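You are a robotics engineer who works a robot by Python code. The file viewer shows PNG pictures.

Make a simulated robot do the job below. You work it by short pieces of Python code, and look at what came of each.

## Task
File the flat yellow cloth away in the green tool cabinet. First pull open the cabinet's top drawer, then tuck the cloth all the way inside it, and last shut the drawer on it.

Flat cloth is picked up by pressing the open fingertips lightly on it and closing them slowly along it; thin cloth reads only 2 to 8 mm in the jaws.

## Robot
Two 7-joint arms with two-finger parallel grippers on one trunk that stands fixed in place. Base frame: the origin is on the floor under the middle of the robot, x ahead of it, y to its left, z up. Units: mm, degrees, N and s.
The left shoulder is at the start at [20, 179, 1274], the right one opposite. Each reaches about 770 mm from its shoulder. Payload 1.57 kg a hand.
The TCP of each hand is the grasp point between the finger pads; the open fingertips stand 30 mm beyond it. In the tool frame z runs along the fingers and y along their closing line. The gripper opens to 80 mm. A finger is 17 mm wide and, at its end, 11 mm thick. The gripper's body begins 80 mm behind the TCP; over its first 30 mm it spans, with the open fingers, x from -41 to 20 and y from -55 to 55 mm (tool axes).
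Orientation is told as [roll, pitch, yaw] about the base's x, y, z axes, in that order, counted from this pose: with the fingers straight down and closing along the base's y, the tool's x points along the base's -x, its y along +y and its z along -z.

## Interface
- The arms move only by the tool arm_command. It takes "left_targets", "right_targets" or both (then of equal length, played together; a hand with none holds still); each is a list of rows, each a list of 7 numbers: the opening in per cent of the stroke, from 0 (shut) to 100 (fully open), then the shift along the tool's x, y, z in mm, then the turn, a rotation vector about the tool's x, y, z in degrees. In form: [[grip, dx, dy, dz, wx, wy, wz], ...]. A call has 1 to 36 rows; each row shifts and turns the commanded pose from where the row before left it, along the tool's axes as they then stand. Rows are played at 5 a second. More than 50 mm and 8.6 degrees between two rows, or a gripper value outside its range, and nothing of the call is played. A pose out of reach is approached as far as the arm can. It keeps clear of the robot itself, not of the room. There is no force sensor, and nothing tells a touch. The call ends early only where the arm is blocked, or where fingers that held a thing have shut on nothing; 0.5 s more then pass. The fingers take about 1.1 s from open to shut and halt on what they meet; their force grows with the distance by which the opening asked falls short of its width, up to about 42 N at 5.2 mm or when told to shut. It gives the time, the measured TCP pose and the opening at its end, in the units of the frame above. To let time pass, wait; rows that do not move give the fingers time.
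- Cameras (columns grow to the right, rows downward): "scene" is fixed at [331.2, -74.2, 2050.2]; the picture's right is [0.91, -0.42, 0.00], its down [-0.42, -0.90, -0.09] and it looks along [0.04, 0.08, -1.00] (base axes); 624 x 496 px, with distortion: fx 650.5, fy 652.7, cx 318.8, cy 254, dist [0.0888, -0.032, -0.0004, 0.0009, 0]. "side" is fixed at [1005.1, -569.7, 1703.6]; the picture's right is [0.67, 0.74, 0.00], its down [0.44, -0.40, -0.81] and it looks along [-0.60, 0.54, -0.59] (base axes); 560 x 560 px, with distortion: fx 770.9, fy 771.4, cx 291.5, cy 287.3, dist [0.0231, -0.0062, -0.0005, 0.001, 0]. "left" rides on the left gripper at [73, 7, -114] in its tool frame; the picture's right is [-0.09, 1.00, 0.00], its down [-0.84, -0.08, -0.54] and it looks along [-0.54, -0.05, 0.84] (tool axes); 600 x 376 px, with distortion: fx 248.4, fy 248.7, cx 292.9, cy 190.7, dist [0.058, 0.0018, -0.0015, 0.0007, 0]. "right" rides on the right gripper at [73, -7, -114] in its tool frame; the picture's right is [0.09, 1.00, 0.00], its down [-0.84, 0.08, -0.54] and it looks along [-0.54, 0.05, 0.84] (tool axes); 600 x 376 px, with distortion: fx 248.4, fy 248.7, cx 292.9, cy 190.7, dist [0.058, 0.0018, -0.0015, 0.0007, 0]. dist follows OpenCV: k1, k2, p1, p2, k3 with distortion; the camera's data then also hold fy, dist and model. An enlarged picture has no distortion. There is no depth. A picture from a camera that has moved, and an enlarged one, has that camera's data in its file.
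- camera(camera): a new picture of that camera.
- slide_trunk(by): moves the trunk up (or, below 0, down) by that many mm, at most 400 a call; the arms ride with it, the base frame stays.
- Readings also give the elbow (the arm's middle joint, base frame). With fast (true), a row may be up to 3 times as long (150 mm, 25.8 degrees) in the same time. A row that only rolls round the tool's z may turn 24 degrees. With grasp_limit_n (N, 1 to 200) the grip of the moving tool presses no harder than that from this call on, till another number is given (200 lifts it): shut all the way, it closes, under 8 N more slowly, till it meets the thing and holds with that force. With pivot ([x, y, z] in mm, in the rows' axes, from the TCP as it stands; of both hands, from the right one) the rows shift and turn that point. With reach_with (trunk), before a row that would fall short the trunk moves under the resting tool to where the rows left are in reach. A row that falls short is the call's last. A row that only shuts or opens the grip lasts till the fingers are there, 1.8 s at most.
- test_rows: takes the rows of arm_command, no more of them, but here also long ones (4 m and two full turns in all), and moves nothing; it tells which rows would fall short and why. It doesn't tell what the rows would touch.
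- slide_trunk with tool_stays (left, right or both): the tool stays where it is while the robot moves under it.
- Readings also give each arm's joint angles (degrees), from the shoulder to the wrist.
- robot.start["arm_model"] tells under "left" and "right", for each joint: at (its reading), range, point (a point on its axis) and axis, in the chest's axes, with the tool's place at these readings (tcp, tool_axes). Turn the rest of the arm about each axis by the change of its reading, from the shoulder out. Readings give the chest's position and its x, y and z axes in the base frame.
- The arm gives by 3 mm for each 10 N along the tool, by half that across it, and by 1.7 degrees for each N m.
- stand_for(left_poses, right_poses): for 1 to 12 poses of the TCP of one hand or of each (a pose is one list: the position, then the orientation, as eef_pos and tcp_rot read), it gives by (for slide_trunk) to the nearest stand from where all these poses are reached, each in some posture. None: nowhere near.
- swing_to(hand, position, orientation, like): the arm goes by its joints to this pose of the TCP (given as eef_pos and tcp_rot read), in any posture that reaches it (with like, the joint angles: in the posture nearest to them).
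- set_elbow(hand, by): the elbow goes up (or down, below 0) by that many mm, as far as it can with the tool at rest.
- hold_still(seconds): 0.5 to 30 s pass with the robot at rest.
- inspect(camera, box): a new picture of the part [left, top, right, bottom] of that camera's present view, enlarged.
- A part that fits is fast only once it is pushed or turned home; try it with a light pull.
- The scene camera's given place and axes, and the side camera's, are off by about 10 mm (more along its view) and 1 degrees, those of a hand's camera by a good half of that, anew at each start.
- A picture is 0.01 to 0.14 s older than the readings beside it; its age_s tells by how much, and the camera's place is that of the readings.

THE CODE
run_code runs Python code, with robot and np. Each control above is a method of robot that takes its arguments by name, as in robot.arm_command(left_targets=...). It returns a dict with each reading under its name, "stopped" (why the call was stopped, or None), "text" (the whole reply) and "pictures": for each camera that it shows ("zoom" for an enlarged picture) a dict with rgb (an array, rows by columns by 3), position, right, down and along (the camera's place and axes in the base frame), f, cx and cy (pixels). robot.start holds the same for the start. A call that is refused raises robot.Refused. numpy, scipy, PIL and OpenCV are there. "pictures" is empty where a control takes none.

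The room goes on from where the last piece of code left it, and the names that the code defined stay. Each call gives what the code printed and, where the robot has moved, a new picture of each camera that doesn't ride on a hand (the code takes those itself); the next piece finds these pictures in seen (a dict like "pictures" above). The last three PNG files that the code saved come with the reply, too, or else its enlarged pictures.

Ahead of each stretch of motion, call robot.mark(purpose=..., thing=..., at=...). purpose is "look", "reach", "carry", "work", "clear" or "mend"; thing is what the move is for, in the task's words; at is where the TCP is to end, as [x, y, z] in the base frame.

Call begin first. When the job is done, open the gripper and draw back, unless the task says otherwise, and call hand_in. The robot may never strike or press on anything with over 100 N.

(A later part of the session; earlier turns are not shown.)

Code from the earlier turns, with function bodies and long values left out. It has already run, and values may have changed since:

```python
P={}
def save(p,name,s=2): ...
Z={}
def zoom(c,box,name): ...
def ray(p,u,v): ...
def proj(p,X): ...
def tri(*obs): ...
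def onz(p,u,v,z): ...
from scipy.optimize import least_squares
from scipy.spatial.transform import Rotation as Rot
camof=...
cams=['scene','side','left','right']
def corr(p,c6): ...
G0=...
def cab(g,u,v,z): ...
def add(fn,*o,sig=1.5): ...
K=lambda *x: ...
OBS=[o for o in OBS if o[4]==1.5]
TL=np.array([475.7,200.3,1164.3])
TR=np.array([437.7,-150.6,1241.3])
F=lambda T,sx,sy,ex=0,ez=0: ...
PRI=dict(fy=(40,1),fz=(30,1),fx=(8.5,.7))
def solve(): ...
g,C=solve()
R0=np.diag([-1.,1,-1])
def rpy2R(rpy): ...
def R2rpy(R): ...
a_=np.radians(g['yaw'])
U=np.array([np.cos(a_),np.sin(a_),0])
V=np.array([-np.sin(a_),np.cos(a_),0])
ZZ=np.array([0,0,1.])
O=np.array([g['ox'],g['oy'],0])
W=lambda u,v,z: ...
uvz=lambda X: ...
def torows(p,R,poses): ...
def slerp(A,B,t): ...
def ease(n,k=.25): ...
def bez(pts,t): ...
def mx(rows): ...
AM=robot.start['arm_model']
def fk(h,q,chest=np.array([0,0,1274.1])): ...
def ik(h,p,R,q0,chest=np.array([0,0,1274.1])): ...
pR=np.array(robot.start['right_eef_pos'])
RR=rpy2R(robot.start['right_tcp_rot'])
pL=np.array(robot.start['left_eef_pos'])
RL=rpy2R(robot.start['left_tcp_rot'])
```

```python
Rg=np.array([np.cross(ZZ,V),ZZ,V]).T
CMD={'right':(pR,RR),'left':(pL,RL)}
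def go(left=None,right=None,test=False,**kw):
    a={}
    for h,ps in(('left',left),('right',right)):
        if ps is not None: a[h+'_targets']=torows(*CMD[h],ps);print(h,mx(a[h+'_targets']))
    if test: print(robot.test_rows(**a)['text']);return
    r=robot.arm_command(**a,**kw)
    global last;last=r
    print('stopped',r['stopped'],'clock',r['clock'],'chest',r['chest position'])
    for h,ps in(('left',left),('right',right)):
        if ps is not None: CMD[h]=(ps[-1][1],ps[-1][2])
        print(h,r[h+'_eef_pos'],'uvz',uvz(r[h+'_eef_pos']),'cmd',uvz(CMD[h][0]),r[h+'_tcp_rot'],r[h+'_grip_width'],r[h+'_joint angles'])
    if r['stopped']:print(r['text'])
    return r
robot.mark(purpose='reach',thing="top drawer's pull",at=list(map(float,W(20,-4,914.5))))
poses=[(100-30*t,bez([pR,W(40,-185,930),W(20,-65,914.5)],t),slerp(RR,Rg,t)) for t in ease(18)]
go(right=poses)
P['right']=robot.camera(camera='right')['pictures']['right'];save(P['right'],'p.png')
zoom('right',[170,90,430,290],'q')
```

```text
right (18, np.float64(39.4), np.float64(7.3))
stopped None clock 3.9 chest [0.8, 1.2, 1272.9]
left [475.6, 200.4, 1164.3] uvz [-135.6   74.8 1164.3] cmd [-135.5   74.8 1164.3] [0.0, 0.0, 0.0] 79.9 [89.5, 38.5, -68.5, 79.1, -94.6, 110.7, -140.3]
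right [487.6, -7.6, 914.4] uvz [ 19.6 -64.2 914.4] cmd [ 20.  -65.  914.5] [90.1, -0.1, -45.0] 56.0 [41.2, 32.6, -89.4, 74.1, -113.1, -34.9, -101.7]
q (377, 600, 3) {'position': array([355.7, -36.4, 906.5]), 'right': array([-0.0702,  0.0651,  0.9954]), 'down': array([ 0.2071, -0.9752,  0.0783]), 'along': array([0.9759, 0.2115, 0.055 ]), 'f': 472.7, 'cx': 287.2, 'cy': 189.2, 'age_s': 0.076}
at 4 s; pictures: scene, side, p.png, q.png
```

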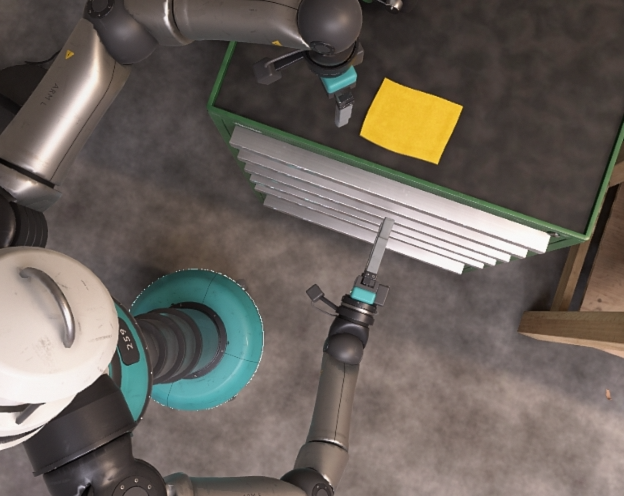

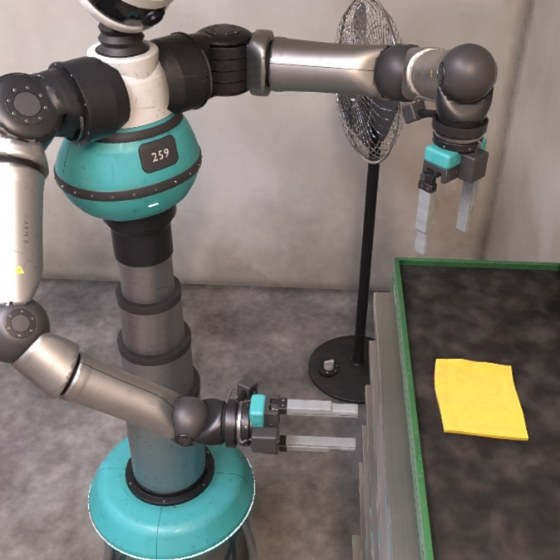

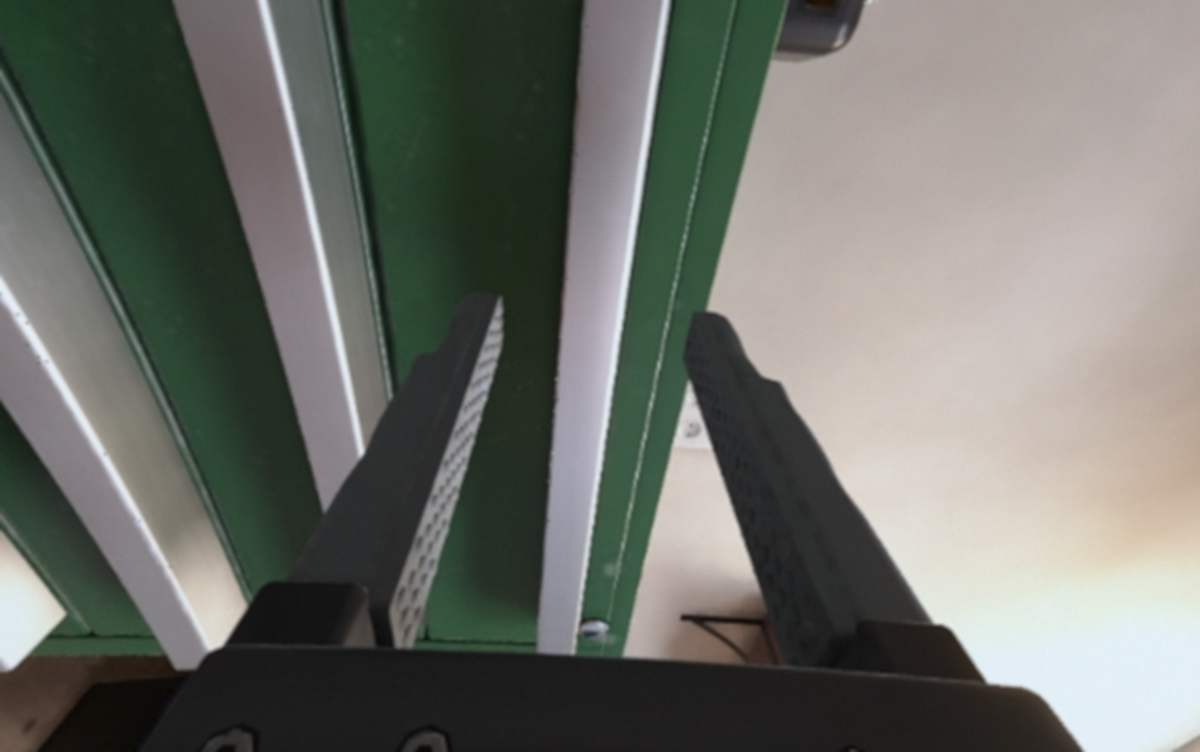

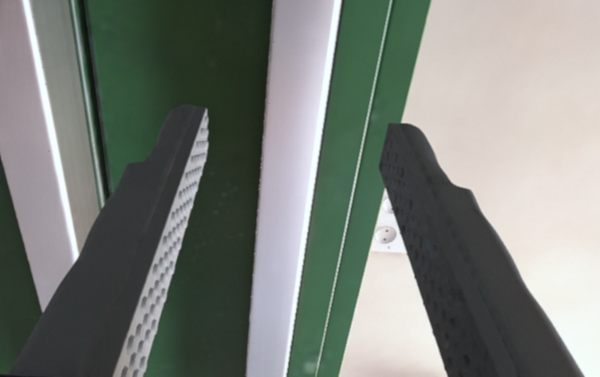

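```python
def onv(p,u,v,vv):
    o,d=ray(p,u,v);return uvz(o+d*(vv-(o-O)@V)/(d@V))
q=corr(Z['q'],C['right']);pr=corr(P['right'],C['right'])
for px in[(273,2),(259,190),(246,370),(342,2),(315,190),(289,370)]:print(px,onv(q,*px,0))
print('drawer top seam',onv(q,391,2,33),onv(q,354,190,33),'rim',onv(q,430,2,32))
print('drawer bottom seam',onv(q,87,2,33),onv(q,108,190,33))
print('pull2 top',onv(pr,268/2,1,0),onv(pr,363/2,450/2,0),'bot',onv(pr,172/2,1,0),onv(pr,320/2,505/2,0))
zoom('side',[310,380,430,480],'r')
zoom('scene',[345,180,435,260],'s')
for n,c in(('r','side'),('s','scene')):
    p=corr(Z[n],C[c]);print(n,[proj(p,W(19.6+du,-34.2,914.4+dz)).round() for du,dz in[(8.5,28),(8.5,-28),(0,38)]],[proj(p,W(20,v,925.8)).round() for v in(0,33.3)])
```

```text
(273, 2) [-15.1   0.  902.5]
(259, 190) [ 63.   -0.  902.6]
(246, 370) [188.2  -0.  903.2]
(342, 2) [-17.4   0.  926.3]
(315, 190) [ 60.7   0.  927. ]
(289, 370) [185.9   0.  928. ]
drawer top seam [-13.   33.  950.7] [ 80.   33.  951.6] rim [-14.7  32.  966.5]
drawer bottom seam [ -1.  33. 826.] [ 92.1  33.  824.5]
pull2 top [-50.5   0.  818.7] [107.5  -0.  818.8] bot [-47.    0.  794.3] [144.6   0.  793.9]
r (560, 560, 3) {'position': array([1005.1, -569.7, 1703.6]), 'right': array([0.6746, 0.7382, 0.    ]), 'down': array([ 0.4365, -0.3989, -0.8064]), 'along': array([-0.5953,  0.544 , -0.5914]), 'f': 3601.3, 'cx': -86.1, 'cy': -385.4, 'age_s': 0.065}
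s (497, 624, 3) {'position': array([ 331.2,  -74.2, 2050.2]), 'right': array([ 0.9062, -0.4228,  0.    ]), 'down': array([-0.421 , -0.9026, -0.09  ]), 'along': array([ 0.0381,  0.0816, -0.9959]), 'f': 4057.5, 'cx': -131.0, 'cy': 459.4, 'age_s': 0.074}
r [array([228., 224.]), array([218., 354.]), array([230., 179.])] [array([338., 248.]), array([450., 253.])]
s [array([341., 246.]), array([320., 272.]), array([316., 231.])] [array([347., 132.]), array([385.,  22.])]
at 4 s; pictures: r.png, s.png
```

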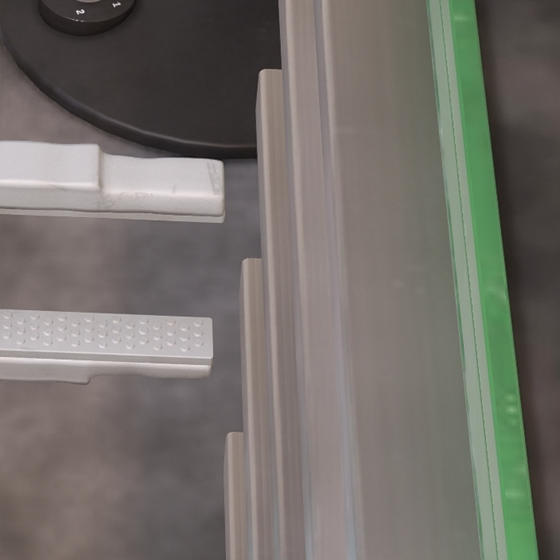

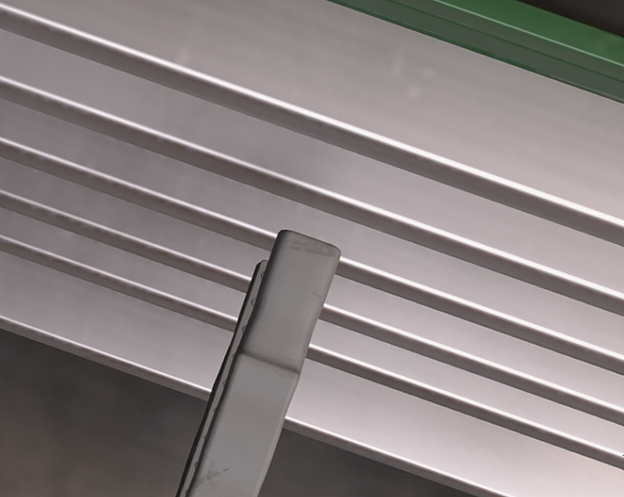

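```python
poses=[(70-15*t,W(20,-65+60*t,914.5),Rg) for t in ease(5,.4)]+[(0,W(20,-5,914.5),Rg)]
go(right=poses)
zoom('side',[310,380,430,480],'r')
```

```text
right (6, np.float64(20.0), np.float64(0.0))
stopped None clock 6.0 chest [0.7, 1.1, 1272.9]
left [475.6, 200.3, 1164.3] uvz [-135.5   74.7 1164.3] cmd [-135.5   74.8 1164.3] [0.0, 0.0, 0.0] 79.9 [89.5, 38.5, -68.5, 79.1, -94.6, 110.7, -140.3]
right [529.9, 34.9, 916.4] uvz [ 19.6  -4.2 916.4] cmd [ 20.   -5.  914.5] [90.2, 0.0, -45.0] 23.6 [45.7, 21.4, -90.8, 60.1, -114.7, -33.9, -95.4]
r (560, 560, 3) {'position': array([1005.1, -569.7, 1703.6]), 'right': array([0.6746, 0.7382, 0.    ]), 'down': array([ 0.4365, -0.3989, -0.8064]), 'along': array([-0.5953,  0.544 , -0.5914]), 'f': 3601.3, 'cx': -86.1, 'cy': -385.4, 'age_s': 0.073}
at 6 s; pictures: scene, side, r.png
```

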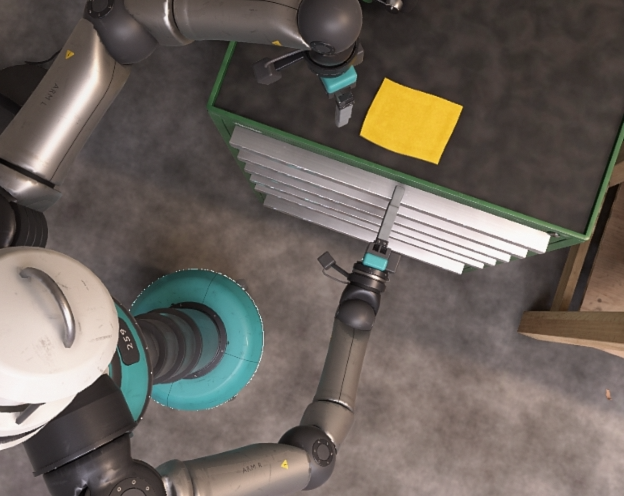

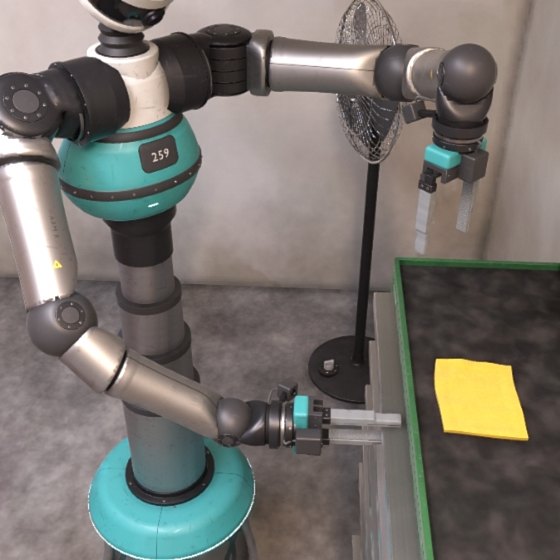

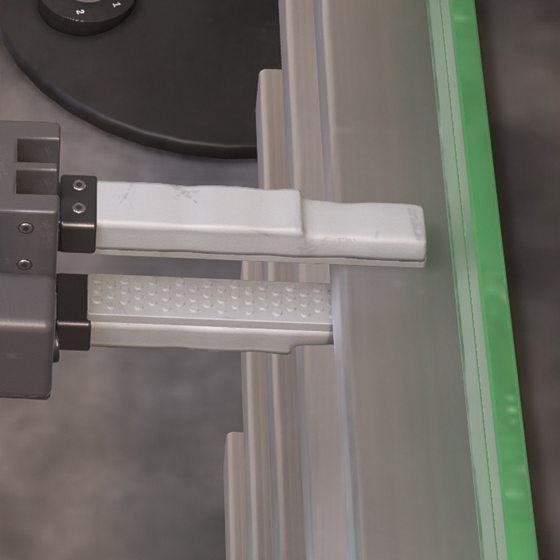

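```python
robot.mark(purpose='work',thing="top drawer",at=list(map(float,W(20,-215,916.5))))
poses=[(0,W(20,v,916.5),Rg) for v in(-8,-14,-21,-29)]
go(right=poses)
zoom('side',[310,380,430,480],'r')
zoom('scene',[195,80,295,180],'s')
```

```text
right (4, np.float64(8.0), np.float64(0.0))
stopped None clock 7.2 chest [1.1, 1.1, 1272.9]
left [475.9, 200.3, 1164.3] uvz [-135.3   74.9 1164.3] cmd [-135.5   74.8 1164.3] [0.0, 0.0, 0.0] 79.9 [89.5, 38.4, -68.5, 79.0, -94.6, 110.7, -140.3]
right [512.7, 19.7, 915.2] uvz [ 18.1 -27.1 915.2] cmd [ 20.  -29.  916.5] [90.0, 0.0, -45.1] 23.8 [43.6, 26.2, -89.5, 66.7, -113.8, -33.6, -98.8]
r (560, 560, 3) {'position': array([1005.1, -569.7, 1703.6]), 'right': array([0.6746, 0.7382, 0.    ]), 'down': array([ 0.4365, -0.3989, -0.8064]), 'along': array([-0.5953,  0.544 , -0.5914]), 'f': 3601.3, 'cx': -86.1, 'cy': -385.4, 'age_s': 0.072}
s (497, 624, 3) {'position': array([ 331.2,  -74.2, 2050.2]), 'right': array([ 0.9062, -0.4228,  0.    ]), 'down': array([-0.421 , -0.9026, -0.09  ]), 'along': array([ 0.0381,  0.0816, -0.9959]), 'f': 3267.8, 'cx': 681.1, 'cy': 865.4, 'age_s': 0.081}
at 7 s; pictures: scene, side, r.png, s.png
```

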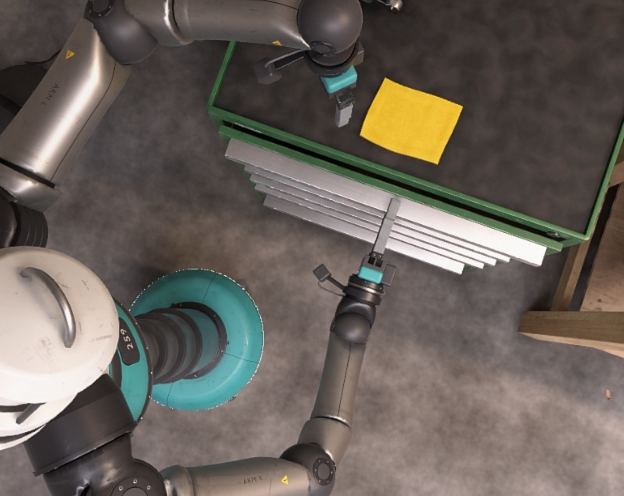

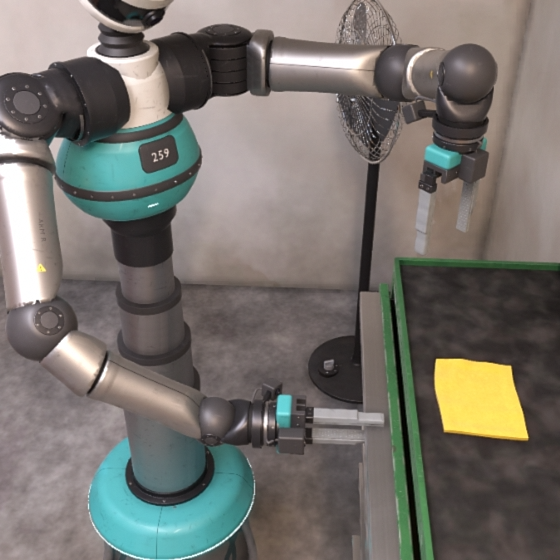

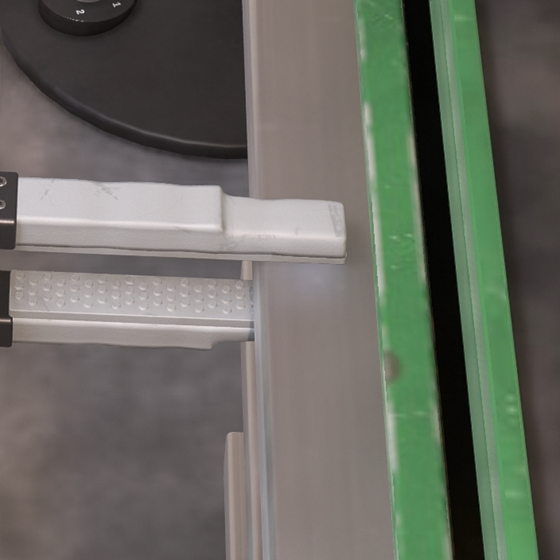

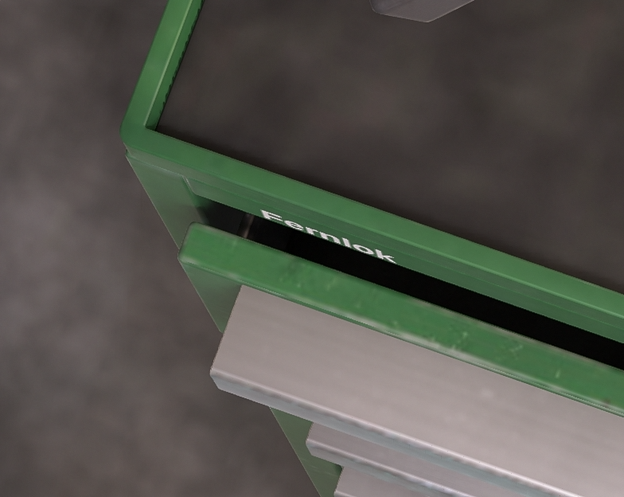

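```python
robot.mark(purpose='work',thing="top drawer",at=list(map(float,W(19,-225,915.5))))
poses=[(0,W(19,-29-196*t,915.5),Rg) for t in ease(13,.3)]
go(right=poses)
P['left']=robot.camera(camera='left')['pictures']['left'];save(P['left'],'p.png')
zoom('scene',[150,60,600,400],'s')
zoom('side',[220,250,560,560],'r')
```

```text
right (13, np.float64(21.5), np.float64(0.0))
stopped None clock 10.1 chest [1.1, 1.3, 1272.9]
left [475.9, 200.5, 1164.1] uvz [-135.5   75.1 1164.1] cmd [-135.5   74.8 1164.3] [0.0, 0.0, 0.0] 79.9 [89.5, 38.5, -68.5, 79.1, -94.6, 110.7, -140.3]
right [375.5, -119.0, 915.8] uvz [  18.7 -222.2  915.8] cmd [  19.  -225.   915.5] [90.1, 0.1, -44.9] 23.8 [31.1, 57.0, -91.5, 94.2, -119.1, -45.6, -102.2]
s (497, 624, 3) {'position': array([ 331.2,  -74.2, 2050.2]), 'right': array([ 0.9062, -0.4228,  0.    ]), 'down': array([-0.421 , -0.9026, -0.09  ]), 'along': array([ 0.0381,  0.0816, -0.9959]), 'f': 912.8, 'cx': 235.6, 'cy': 281.1, 'age_s': 0.079}
r (560, 560, 3) {'position': array([1005.1, -569.7, 1703.6]), 'right': array([0.6746, 0.7382, 0.    ]), 'down': array([ 0.4365, -0.3989, -0.8064]), 'along': array([-0.5953,  0.544 , -0.5914]), 'f': 1273.8, 'cx': 117.9, 'cy': 86.0, 'age_s': 0.07}
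at 10 s; pictures: scene, side, p.png, s.png, r.png
```

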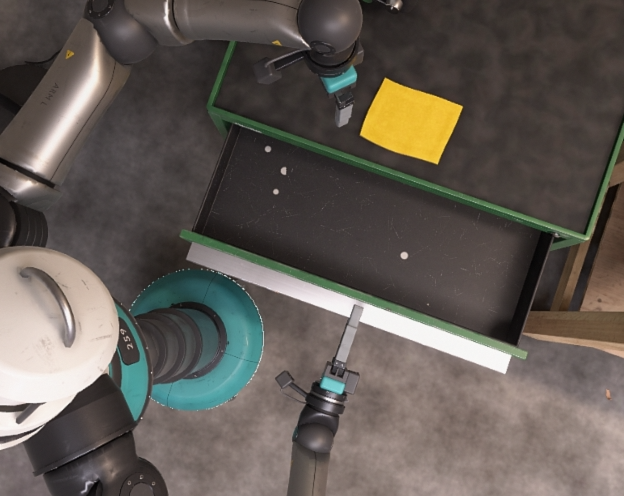

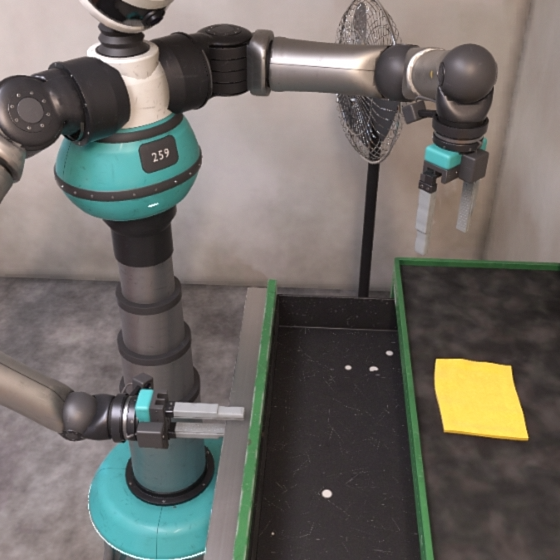

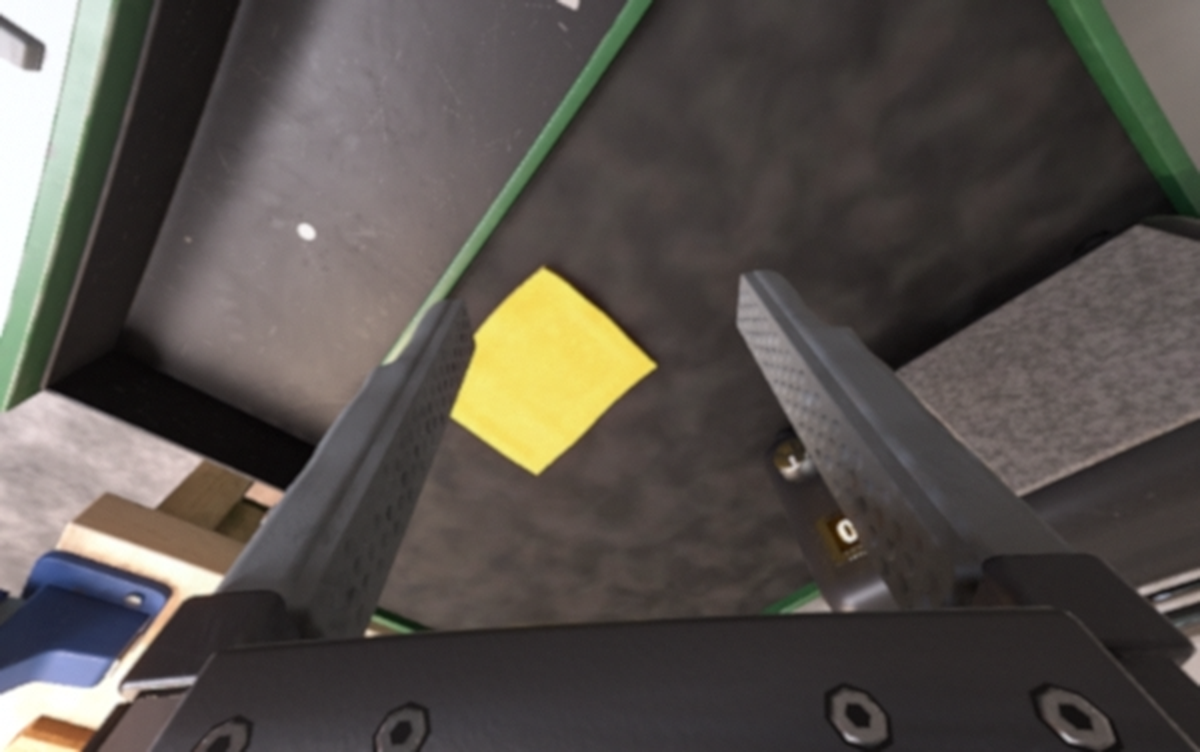

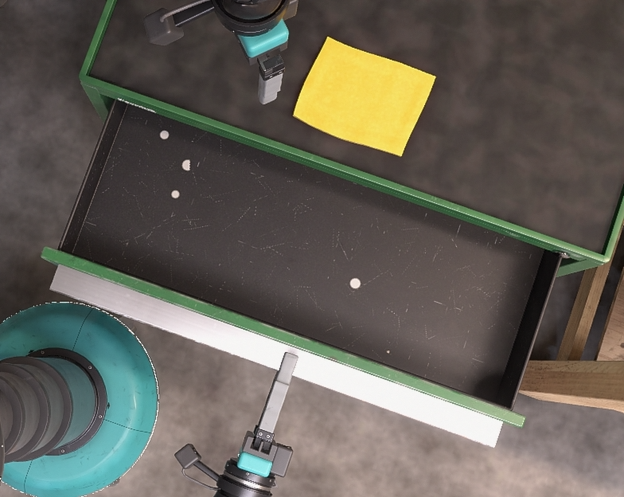

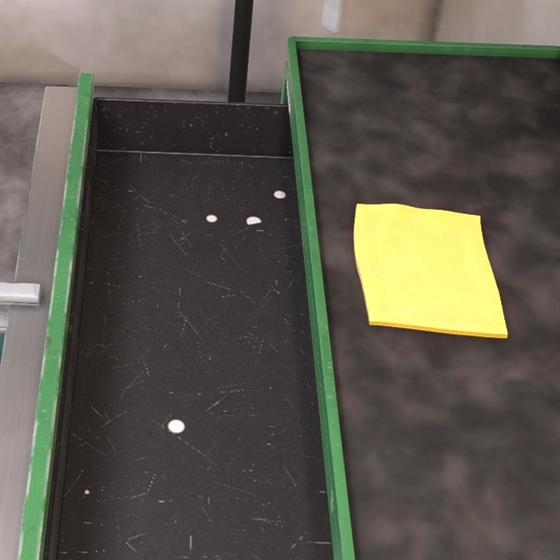

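```python
s_=corr(Z['s'],C['scene']);r_=corr(Z['r'],C['side']);l_=corr(P['left'],C['left'])
for nm,o in[('spot',((s_,355.3,283.6),(r_,176.5,426.5),(l_,306/2-.25,231.5/2-.25))),('spot2',((s_,164.3,135),(r_,279.5,194.7))),('spot3',((s_,175.3,194.4),(r_,211.5,218.4))),('front inner top L',((s_,46,246),(r_,94,74))),('wall top L',((s_,59,249),(r_,95,98)))]:
    X,e=tri(*o);print(nm,uvz(X),e)
for i in '1234':print(uvz([g['c%sx'%i],g['c%sy'%i],g['zc']]))
d_=corr(Z['d'],C['side'])
def onu(p,u,v,uu):
    o,d=ray(p,u,v);return uvz(o+d*(uu-(o-O)@U)/(d@U))
print('mat',onu(d_,400,113,-g['cw']),onu(d_,400,85,-g['cw']))
e_=corr(Z['e'],C['side']);print('cloth thickness',onu(e_,380,255.5,65),onu(e_,380,261,65))
print('radio foot line',uvz(onz(l_,450,183,965)),uvz(onz(l_,568,113,965)),uvz(onz(l_,385,222,965)))
cc=np.mean([[g['c%sx'%i],g['c%sy'%i]] for i in '1234'],axis=0);print(cc,uvz([*cc,0]))
for yaw in(0,-20,-45,45):
  for pitch in(0,-8,-12,-16,-20):
    R=rpy2R([0,pitch,yaw]);p=np.array([cc[0],cc[1],959])-30*R[:,2]
    q,e=ik('left',p,R,np.array(AM['left']['at']));print(yaw,pitch,q.round(),round(e,1))
print(robot.stand_for(left_poses=[[cc[0],cc[1],989,0,0,0]])['text'])
```

```text
spot [ 73.6 -74.9 835.1] [0.4, 0.9, 0.8]
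spot2 [-238.3   30.8  834.8] [0.2, 0.2]
spot3 [-196.   -41.4  835.2] [0.3, 0.3]
front inner top L [-314.6 -170.4  928.2] [0.4, 0.4]
wall top L [-303.1 -168.   905. ] [0.2, 0.2]
[-77.1  80.9 963.9]
[-69.3 187.9 963.9]
[ 72.4 184.2 963.9]
[ 64.3  76.6 963.9]
mat [-332.7   64.4  957.4] [-332.7   63.3  967.9]
cloth thickness [ 65.  131.8 958.1] [ 65.  132.4 953.8]
radio foot line [-179.   320.2  965. ] [-313.   334.8  965. ] [-74.9 308.  965. ]
[610.66974446 147.29959864] [ -2.4 132.4   0. ]
0 0 [  81.    2.  -77.   12. -104.   80. -171.] 24.7
0 -8 [  80.    4.  -78.   16. -105.   76. -169.] 0.7
0 -12 [  78.   15.  -78.   38. -109.   75. -156.] 0.1
0 -16 [  76.   20.  -78.   50. -113.   73. -150.] 0.0
0 -20 [  74.   24.  -77.   58. -117.   71. -145.] 0.0
-20 0 [  85.   14.  -98.   37.  -90.   75. -172.] 38.8
-20 -8 [  84.   17.  -97.   43.  -90.   70. -172.] 19.2
-20 -12 [  84.   20.  -97.   46.  -90.   67. -172.] 10.3
-20 -16 [  83.   22.  -96.   49.  -92.   64. -172.] 2.0
-20 -20 [  73.   26.  -75.   56. -110.   68. -171.] 0.0
-45 0 [  92.   20. -114.   62.  -90.   64. -172.] 80.8
-45 -8 [  93.   25. -115.   66.  -90.   57. -172.] 69.5
-45 -12 [  93.   27. -116.   69.  -90.   52. -172.] 64.6
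-45 -16 [  94.   29. -117.   71.  -90.   48. -172.] 60.0
-45 -20 [  94.   30. -119.   73.  -90.   43. -172.] 55.9
45 0 [  81.    2.  -76.   12. -106.   80. -126.] 24.7
45 -8 [  81.    0.  -80.   12. -109.   78. -122.] 9.0
45 -12 [  81.   -1.  -82.   13. -111.   77. -120.] 1.7
45 -16 [  79.    6.  -82.   30. -117.   79. -109.] 0.1
45 -20 [  78.    9.  -82.   38. -122.   79. -103.] 0.0
by: None
at 10 s; pictures: scene, side
```

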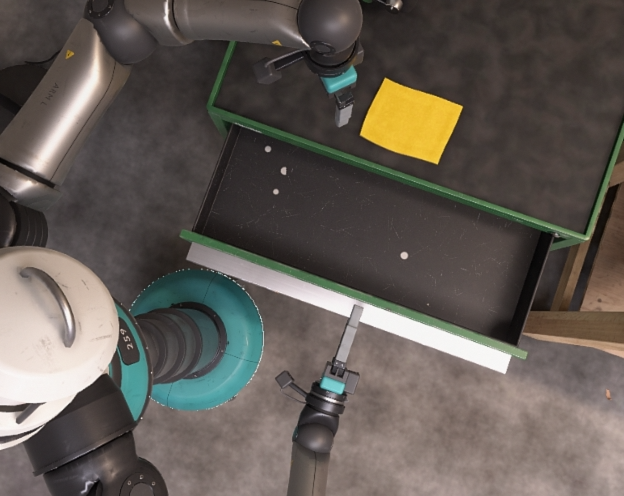

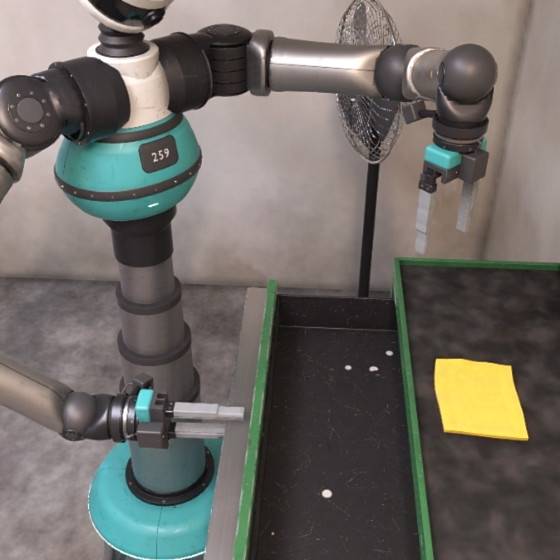

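```python
Rc=rpy2R([0,-17,45.2])
tipc=W(-4,125,0)
tcp_for=lambda tip,R:np.array(tip)-30*R[:,2]
pre=tcp_for(tipc+[0,0,985],Rc)
poses=[(100,bez([pL,pre+[0,0,90],pre],t),slerp(RL,Rc,min(1,t*1.1))) for t in ease(12,.3)]
rows=torows(*CMD['left'],poses+[(100,pre-[0,0,25],Rc),(100,pre+[-20,-20,90],Rc)])
tx=robot.test_rows(left_targets=rows)['text'];print(tx)
if 'every row' in tx:
    robot.mark(purpose='reach',thing='yellow cloth',at=list(map(float,tcp_for(tipc+[0,0,962],Rc))))
    go(left=poses)
    P['left']=robot.camera(camera='left')['pictures']['left'];save(P['left'],'p.png')
    zoom('side',[410,320,550,460],'t');camof['t']='side'
```

```text
every row is in reach
left (12, np.float64(29.5), np.float64(6.3))
stopped None clock 12.9 chest [0.4, 0.7, 1274.0]
left [599.4, 136.5, 1012.1] uvz [  -2.8  116.8 1012.1] cmd [  -4.   116.2 1013.7] [0.1, -17.0, 45.2] 79.9 [82.5, 9.9, -86.8, 39.6, -112.8, 81.3, -103.1]
right [375.2, -119.3, 915.7] uvz [  18.7 -222.7  915.7] cmd [  19.  -225.   915.5] [90.2, 0.1, -44.9] 23.8 [31.0, 56.8, -91.6, 93.8, -119.2, -45.9, -102.1]
t (560, 560, 3) {'position': array([1005.1, -569.7, 1703.6]), 'right': array([0.6746, 0.7382, 0.    ]), 'down': array([ 0.4365, -0.3989, -0.8064]), 'along': array([-0.5953,  0.544 , -0.5914]), 'f': 3088.7, 'cx': -472.9, 'cy': -130.6, 'age_s': 0.067}
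at 13 s; pictures: scene, side, p.png, t.png
```

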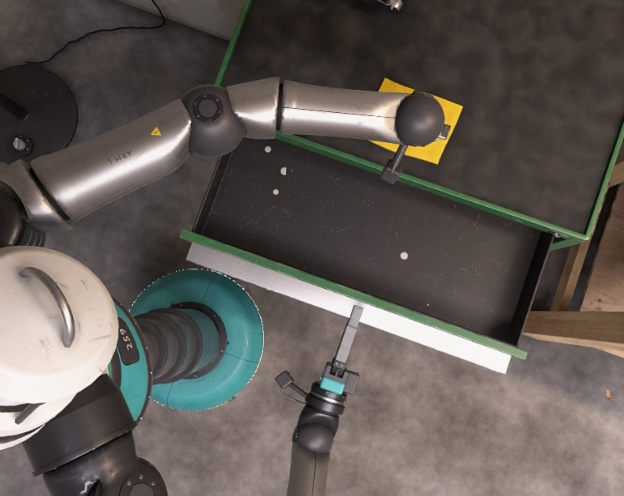

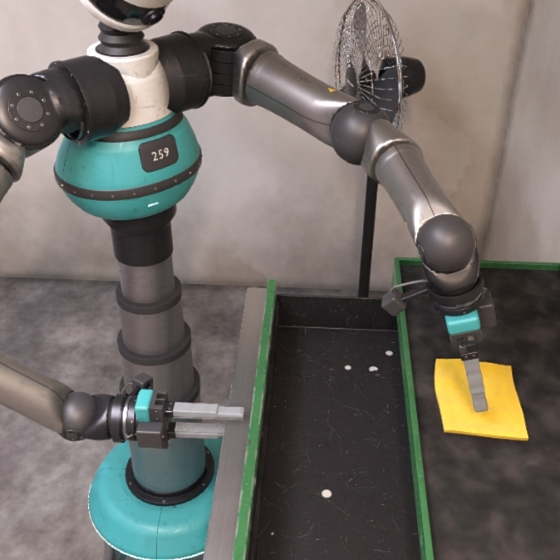

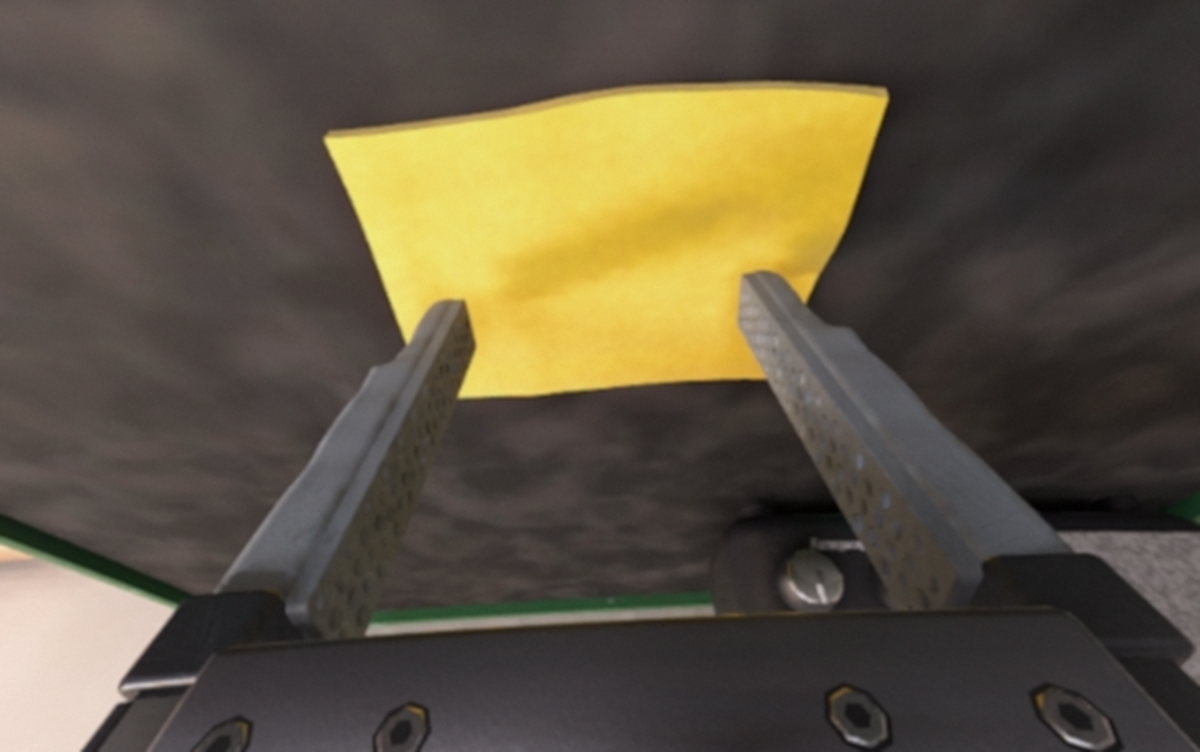

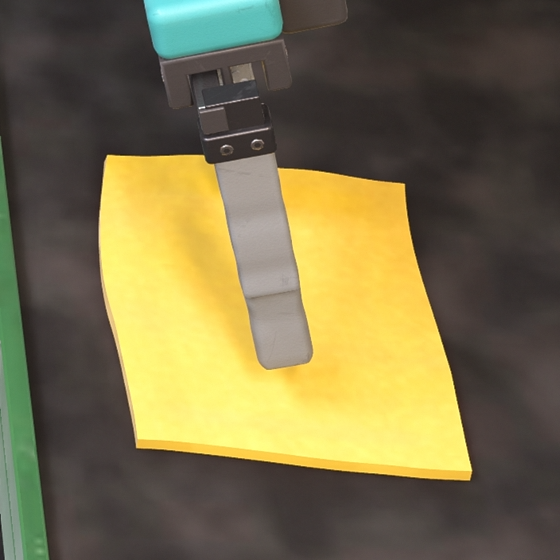

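```python
zoom('left',[140,20,470,220],'u');camof['u']='left'
l_=corr(P['left'],C['left'])
for z in(958,961,964,967):
    a=onz(l_,324.5/2-.25,138/2-.25,z);b=onz(l_,889/2-.25,97/2-.25,z);print(z,uvz(a),uvz(b),np.linalg.norm(a-b).round(1))
print('ref',np.hypot(g['c1x']-g['c4x'],g['c1y']-g['c4y']))
t_=corr(Z['t'],C['side']);Rm=rpy2R(last['left_tcp_rot']);pm=np.array(last['left_eef_pos'])
print([proj(t_,pm+Rm@[x,-50,29.5]).round() for x in(8.5,-8.5)],(pm+Rm@[8.5,-45,30]))
```

```text
u (377, 600, 3) {'position': array([ 521.5,   68.7, 1102.4]), 'right': array([-0.6453,  0.7634,  0.0291]), 'down': array([0.5076, 0.3999, 0.7631]), 'along': array([ 0.5709,  0.5073, -0.6456]), 'f': 463.2, 'cx': 279.3, 'cy': 315.4, 'age_s': 0.089}
958 [ 68.   78.9 958. ] [-81.3  84.3 958. ] 149.4
961 [ 66.4  77.7 961. ] [-79.7  82.9 961. ] 146.2
964 [ 64.9  76.5 964. ] [-78.   81.6 964. ] 143.0
967 [ 63.4  75.3 967. ] [-76.3  80.3 967. ] 139.8
ref 141.48220783943586
[array([263., 369.]), array([314., 360.])] [631.76242272 105.30062993 980.85063357]
at 13 s; pictures: u.png
```

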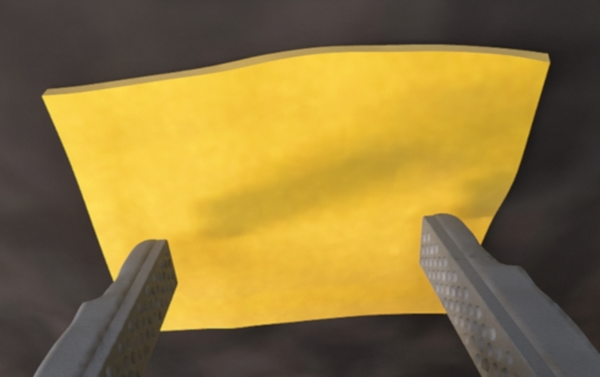

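```python
poses=[(100,pre-[0,0,d],Rc) for d in(6,12,17,20)]
go(left=poses)
zoom('left',[140,20,470,220],'u');zoom('side',[410,320,550,460],'t');
```

```text
left (4, np.float64(6.0), np.float64(0.0))
stopped None clock 14.0 chest [0.3, 0.7, 1274.0]
left [598.6, 138.2, 993.8] uvz [ -4.5 117.4 993.8] cmd [ -4.  116.2 993.7] [0.0, -17.0, 45.2] 79.9 [80.7, 8.9, -87.3, 37.4, -113.2, 79.1, -103.6]
right [375.2, -119.4, 915.7] uvz [  18.7 -222.7  915.7] cmd [  19.  -225.   915.5] [90.2, 0.1, -44.9] 23.8 [31.0, 56.8, -91.6, 93.8, -119.2, -45.9, -102.1]
u (377, 600, 3) {'position': array([ 522.8,   68.7, 1082.8]), 'right': array([-0.6447,  0.7639,  0.0283]), 'down': array([0.507 , 0.3996, 0.7637]), 'along': array([ 0.5721,  0.5067, -0.6449]), 'f': 463.2, 'cx': 279.3, 'cy': 315.4, 'age_s': 0.072}
t (560, 560, 3) {'position': array([1005.1, -569.7, 1703.6]), 'right': array([0.6746, 0.7382, 0.    ]), 'down': array([ 0.4365, -0.3989, -0.8064]), 'along': array([-0.5953,  0.544 , -0.5914]), 'f': 3088.7, 'cx': -472.9, 'cy': -130.6, 'age_s': 0.083}
at 14 s; pictures: scene, side, u.png, t.png
```

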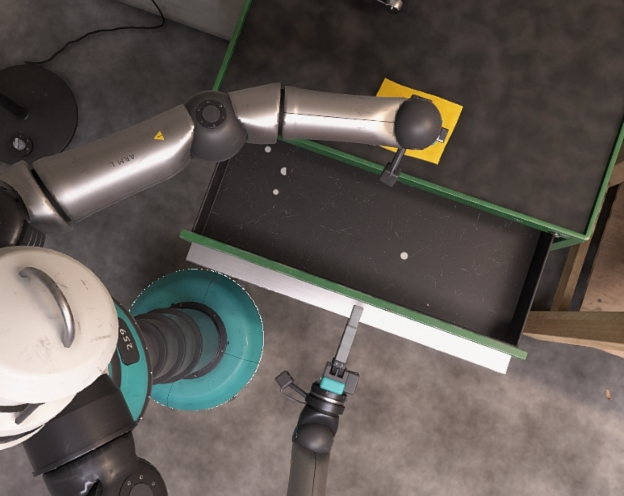

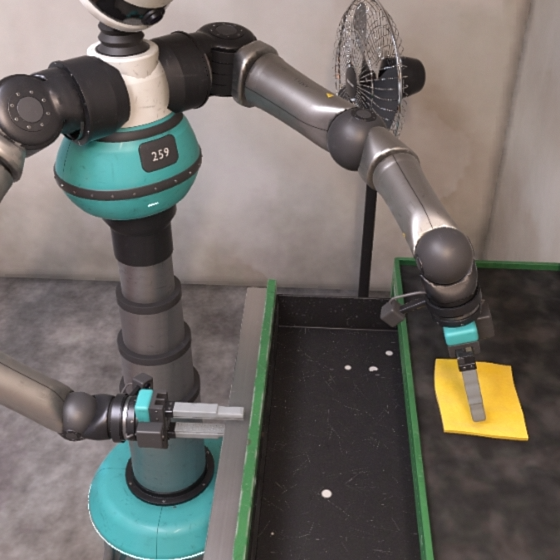

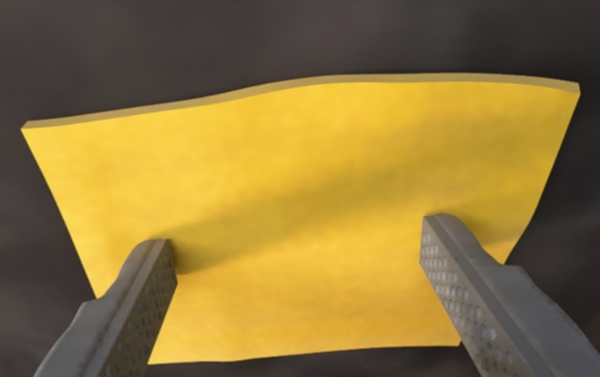

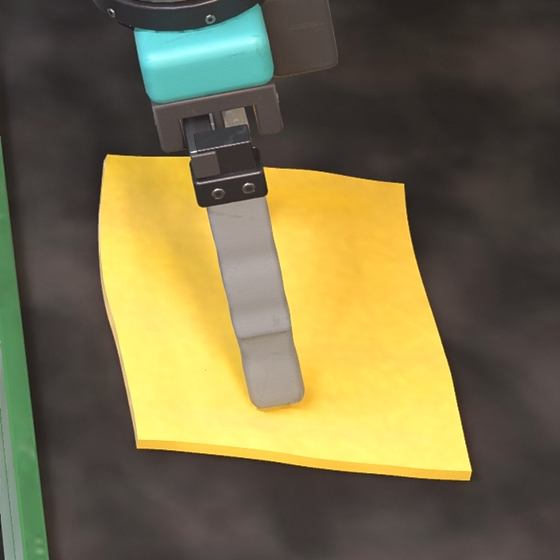

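```python
pg=pre-[0,0,21.5]
robot.mark(purpose='reach',thing='yellow cloth',at=list(map(float,pg)))
poses=[(100,pg,Rc)]+[(gr,pg,Rc) for gr in(92,83,74,65,56,47,38,29,20,10,0)]
go(left=poses)
zoom('left',[140,20,470,220],'u');zoom('side',[410,320,550,460],'t');
```

```text
left (12, np.float64(1.5), np.float64(0.0))
stopped None clock 20.8 chest [0.0, 0.6, 1274.0]
left [598.5, 137.8, 993.4] uvz [ -4.3 117.1 993.4] cmd [ -4.  116.2 992.2] [-0.3, -17.1, 45.5] 7.9 [80.7, 9.2, -87.4, 37.9, -113.2, 78.9, -103.1]
right [375.0, -119.5, 915.8] uvz [  18.7 -222.9  915.8] cmd [  19.  -225.   915.5] [90.4, 0.1, -45.0] 23.7 [30.9, 56.8, -91.6, 93.8, -119.1, -45.9, -102.2]
u (377, 600, 3) {'position': array([ 520.3,   69. , 1083.3]), 'right': array([-0.6462,  0.7629,  0.0218]), 'down': array([0.5027, 0.404 , 0.7642]), 'along': array([ 0.5742,  0.5048, -0.6446]), 'f': 463.2, 'cx': 279.3, 'cy': 315.4, 'age_s': 0.083}
t (560, 560, 3) {'position': array([1005.1, -569.7, 1703.6]), 'right': array([0.6746, 0.7382, 0.    ]), 'down': array([ 0.4365, -0.3989, -0.8064]), 'along': array([-0.5953,  0.544 , -0.5914]), 'f': 3088.7, 'cx': -472.9, 'cy': -130.6, 'age_s': 0.061}
at 21 s; pictures: scene, side, u.png, t.png
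```

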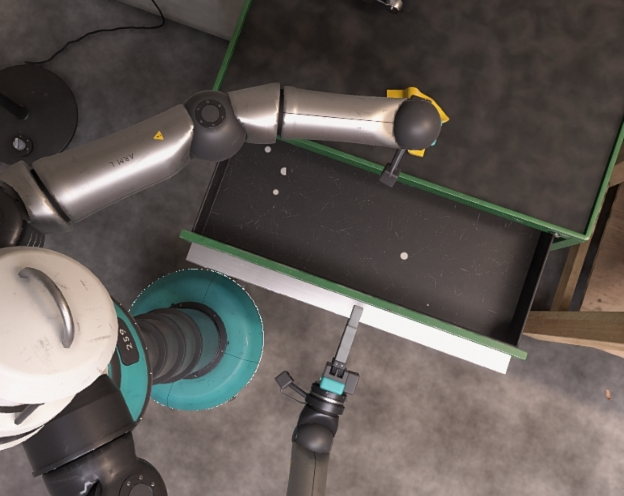

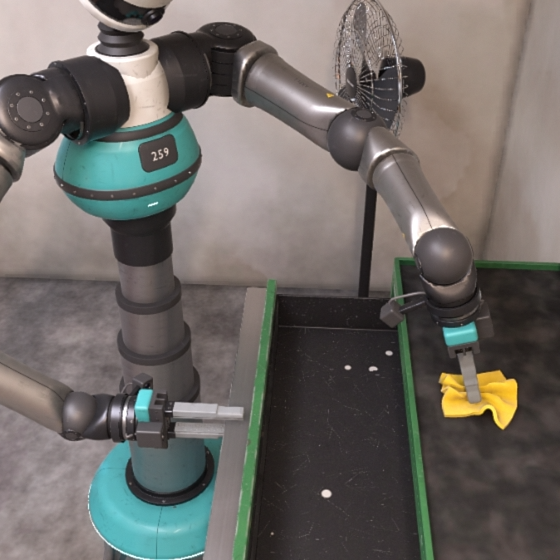

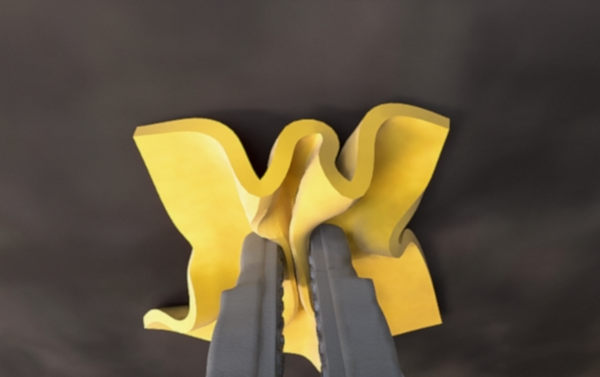

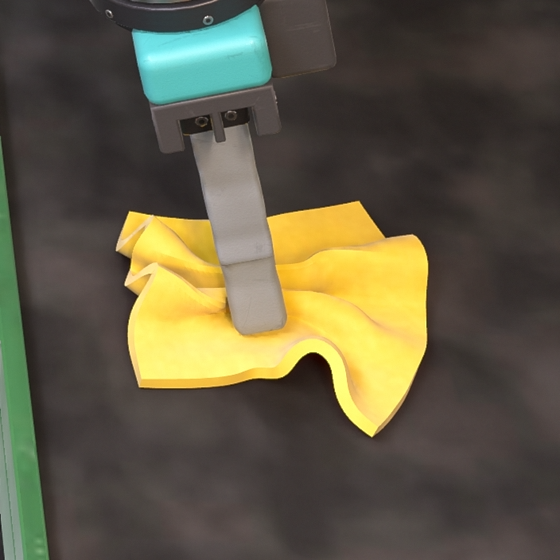

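```python
Rd=rpy2R([0,-3,45.2])
over=tcp_for(W(-50,-72,975),Rd);down=tcp_for(W(-50,-72,853),Rd)
ctrl=[pg,pg+[0,0,130],W(-30,10,1110),over+[0,0,110],over]
ts=np.linspace(0,1,400);cur=np.array([bez(ctrl,t) for t in ts]);sl=np.r_[0,np.cumsum(np.linalg.norm(np.diff(cur,axis=0),axis=1))]
poses=[(0,bez(ctrl,np.interp(t*sl[-1],sl,ts)),slerp(Rc,Rd,np.clip((t-.2)/.7,0,1))) for t in ease(16,.3)]
print([uvz(p+30*R[:,2]).round().tolist() for _,p,R in poses])
tx=robot.test_rows(left_targets=torows(*CMD['left'],poses+[(0,down,Rd)]))['text'];print(tx)
if 'every row' in tx:
    robot.mark(purpose='carry',thing='yellow cloth',at=list(map(float,down)))
    go(left=poses)
    P['left']=robot.camera(camera='left')['pictures']['left'];save(P['left'],'p.png')
    zoom('side',[230,280,450,500],'t');
```

```text
[[-4.0, 125.0, 966.0], [-4.0, 125.0, 975.0], [-4.0, 123.0, 990.0], [-6.0, 118.0, 1010.0], [-9.0, 106.0, 1034.0], [-13.0, 85.0, 1054.0], [-20.0, 59.0, 1066.0], [-26.0, 31.0, 1071.0], [-33.0, 2.0, 1069.0], [-39.0, -25.0, 1061.0], [-45.0, -48.0, 1044.0], [-48.0, -64.0, 1022.0], [-50.0, -70.0, 1002.0], [-50.0, -72.0, 987.0], [-50.0, -72.0, 978.0], [-50.0, -72.0, 975.0]]
every row is in reach
left (16, np.float64(28.6), np.float64(1.8))
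stopped None clock 24.3 chest [0.3, 0.6, 1274.0]
left [433.5, 35.3, 1005.0] uvz [ -49.   -71.9 1005. ] cmd [ -50.   -73.6 1005. ] [-0.2, -2.9, 45.0] 7.8 [77.3, 22.4, -84.1, 90.0, -104.4, 92.0, -68.3]
right [375.0, -119.5, 915.7] uvz [  18.7 -222.9  915.7] cmd [  19.  -225.   915.5] [90.4, 0.1, -45.0] 23.6 [30.9, 56.8, -91.6, 93.8, -119.2, -46.0, -102.2]
t (560, 560, 3) {'position': array([1005.1, -569.7, 1703.6]), 'right': array([0.6746, 0.7382, 0.    ]), 'down': array([ 0.4365, -0.3989, -0.8064]), 'along': array([-0.5953,  0.544 , -0.5914]), 'f': 1964.4, 'cx': 156.6, 'cy': 18.7, 'age_s': 0.065}
at 24 s; pictures: scene, side, p.png, t.png
```

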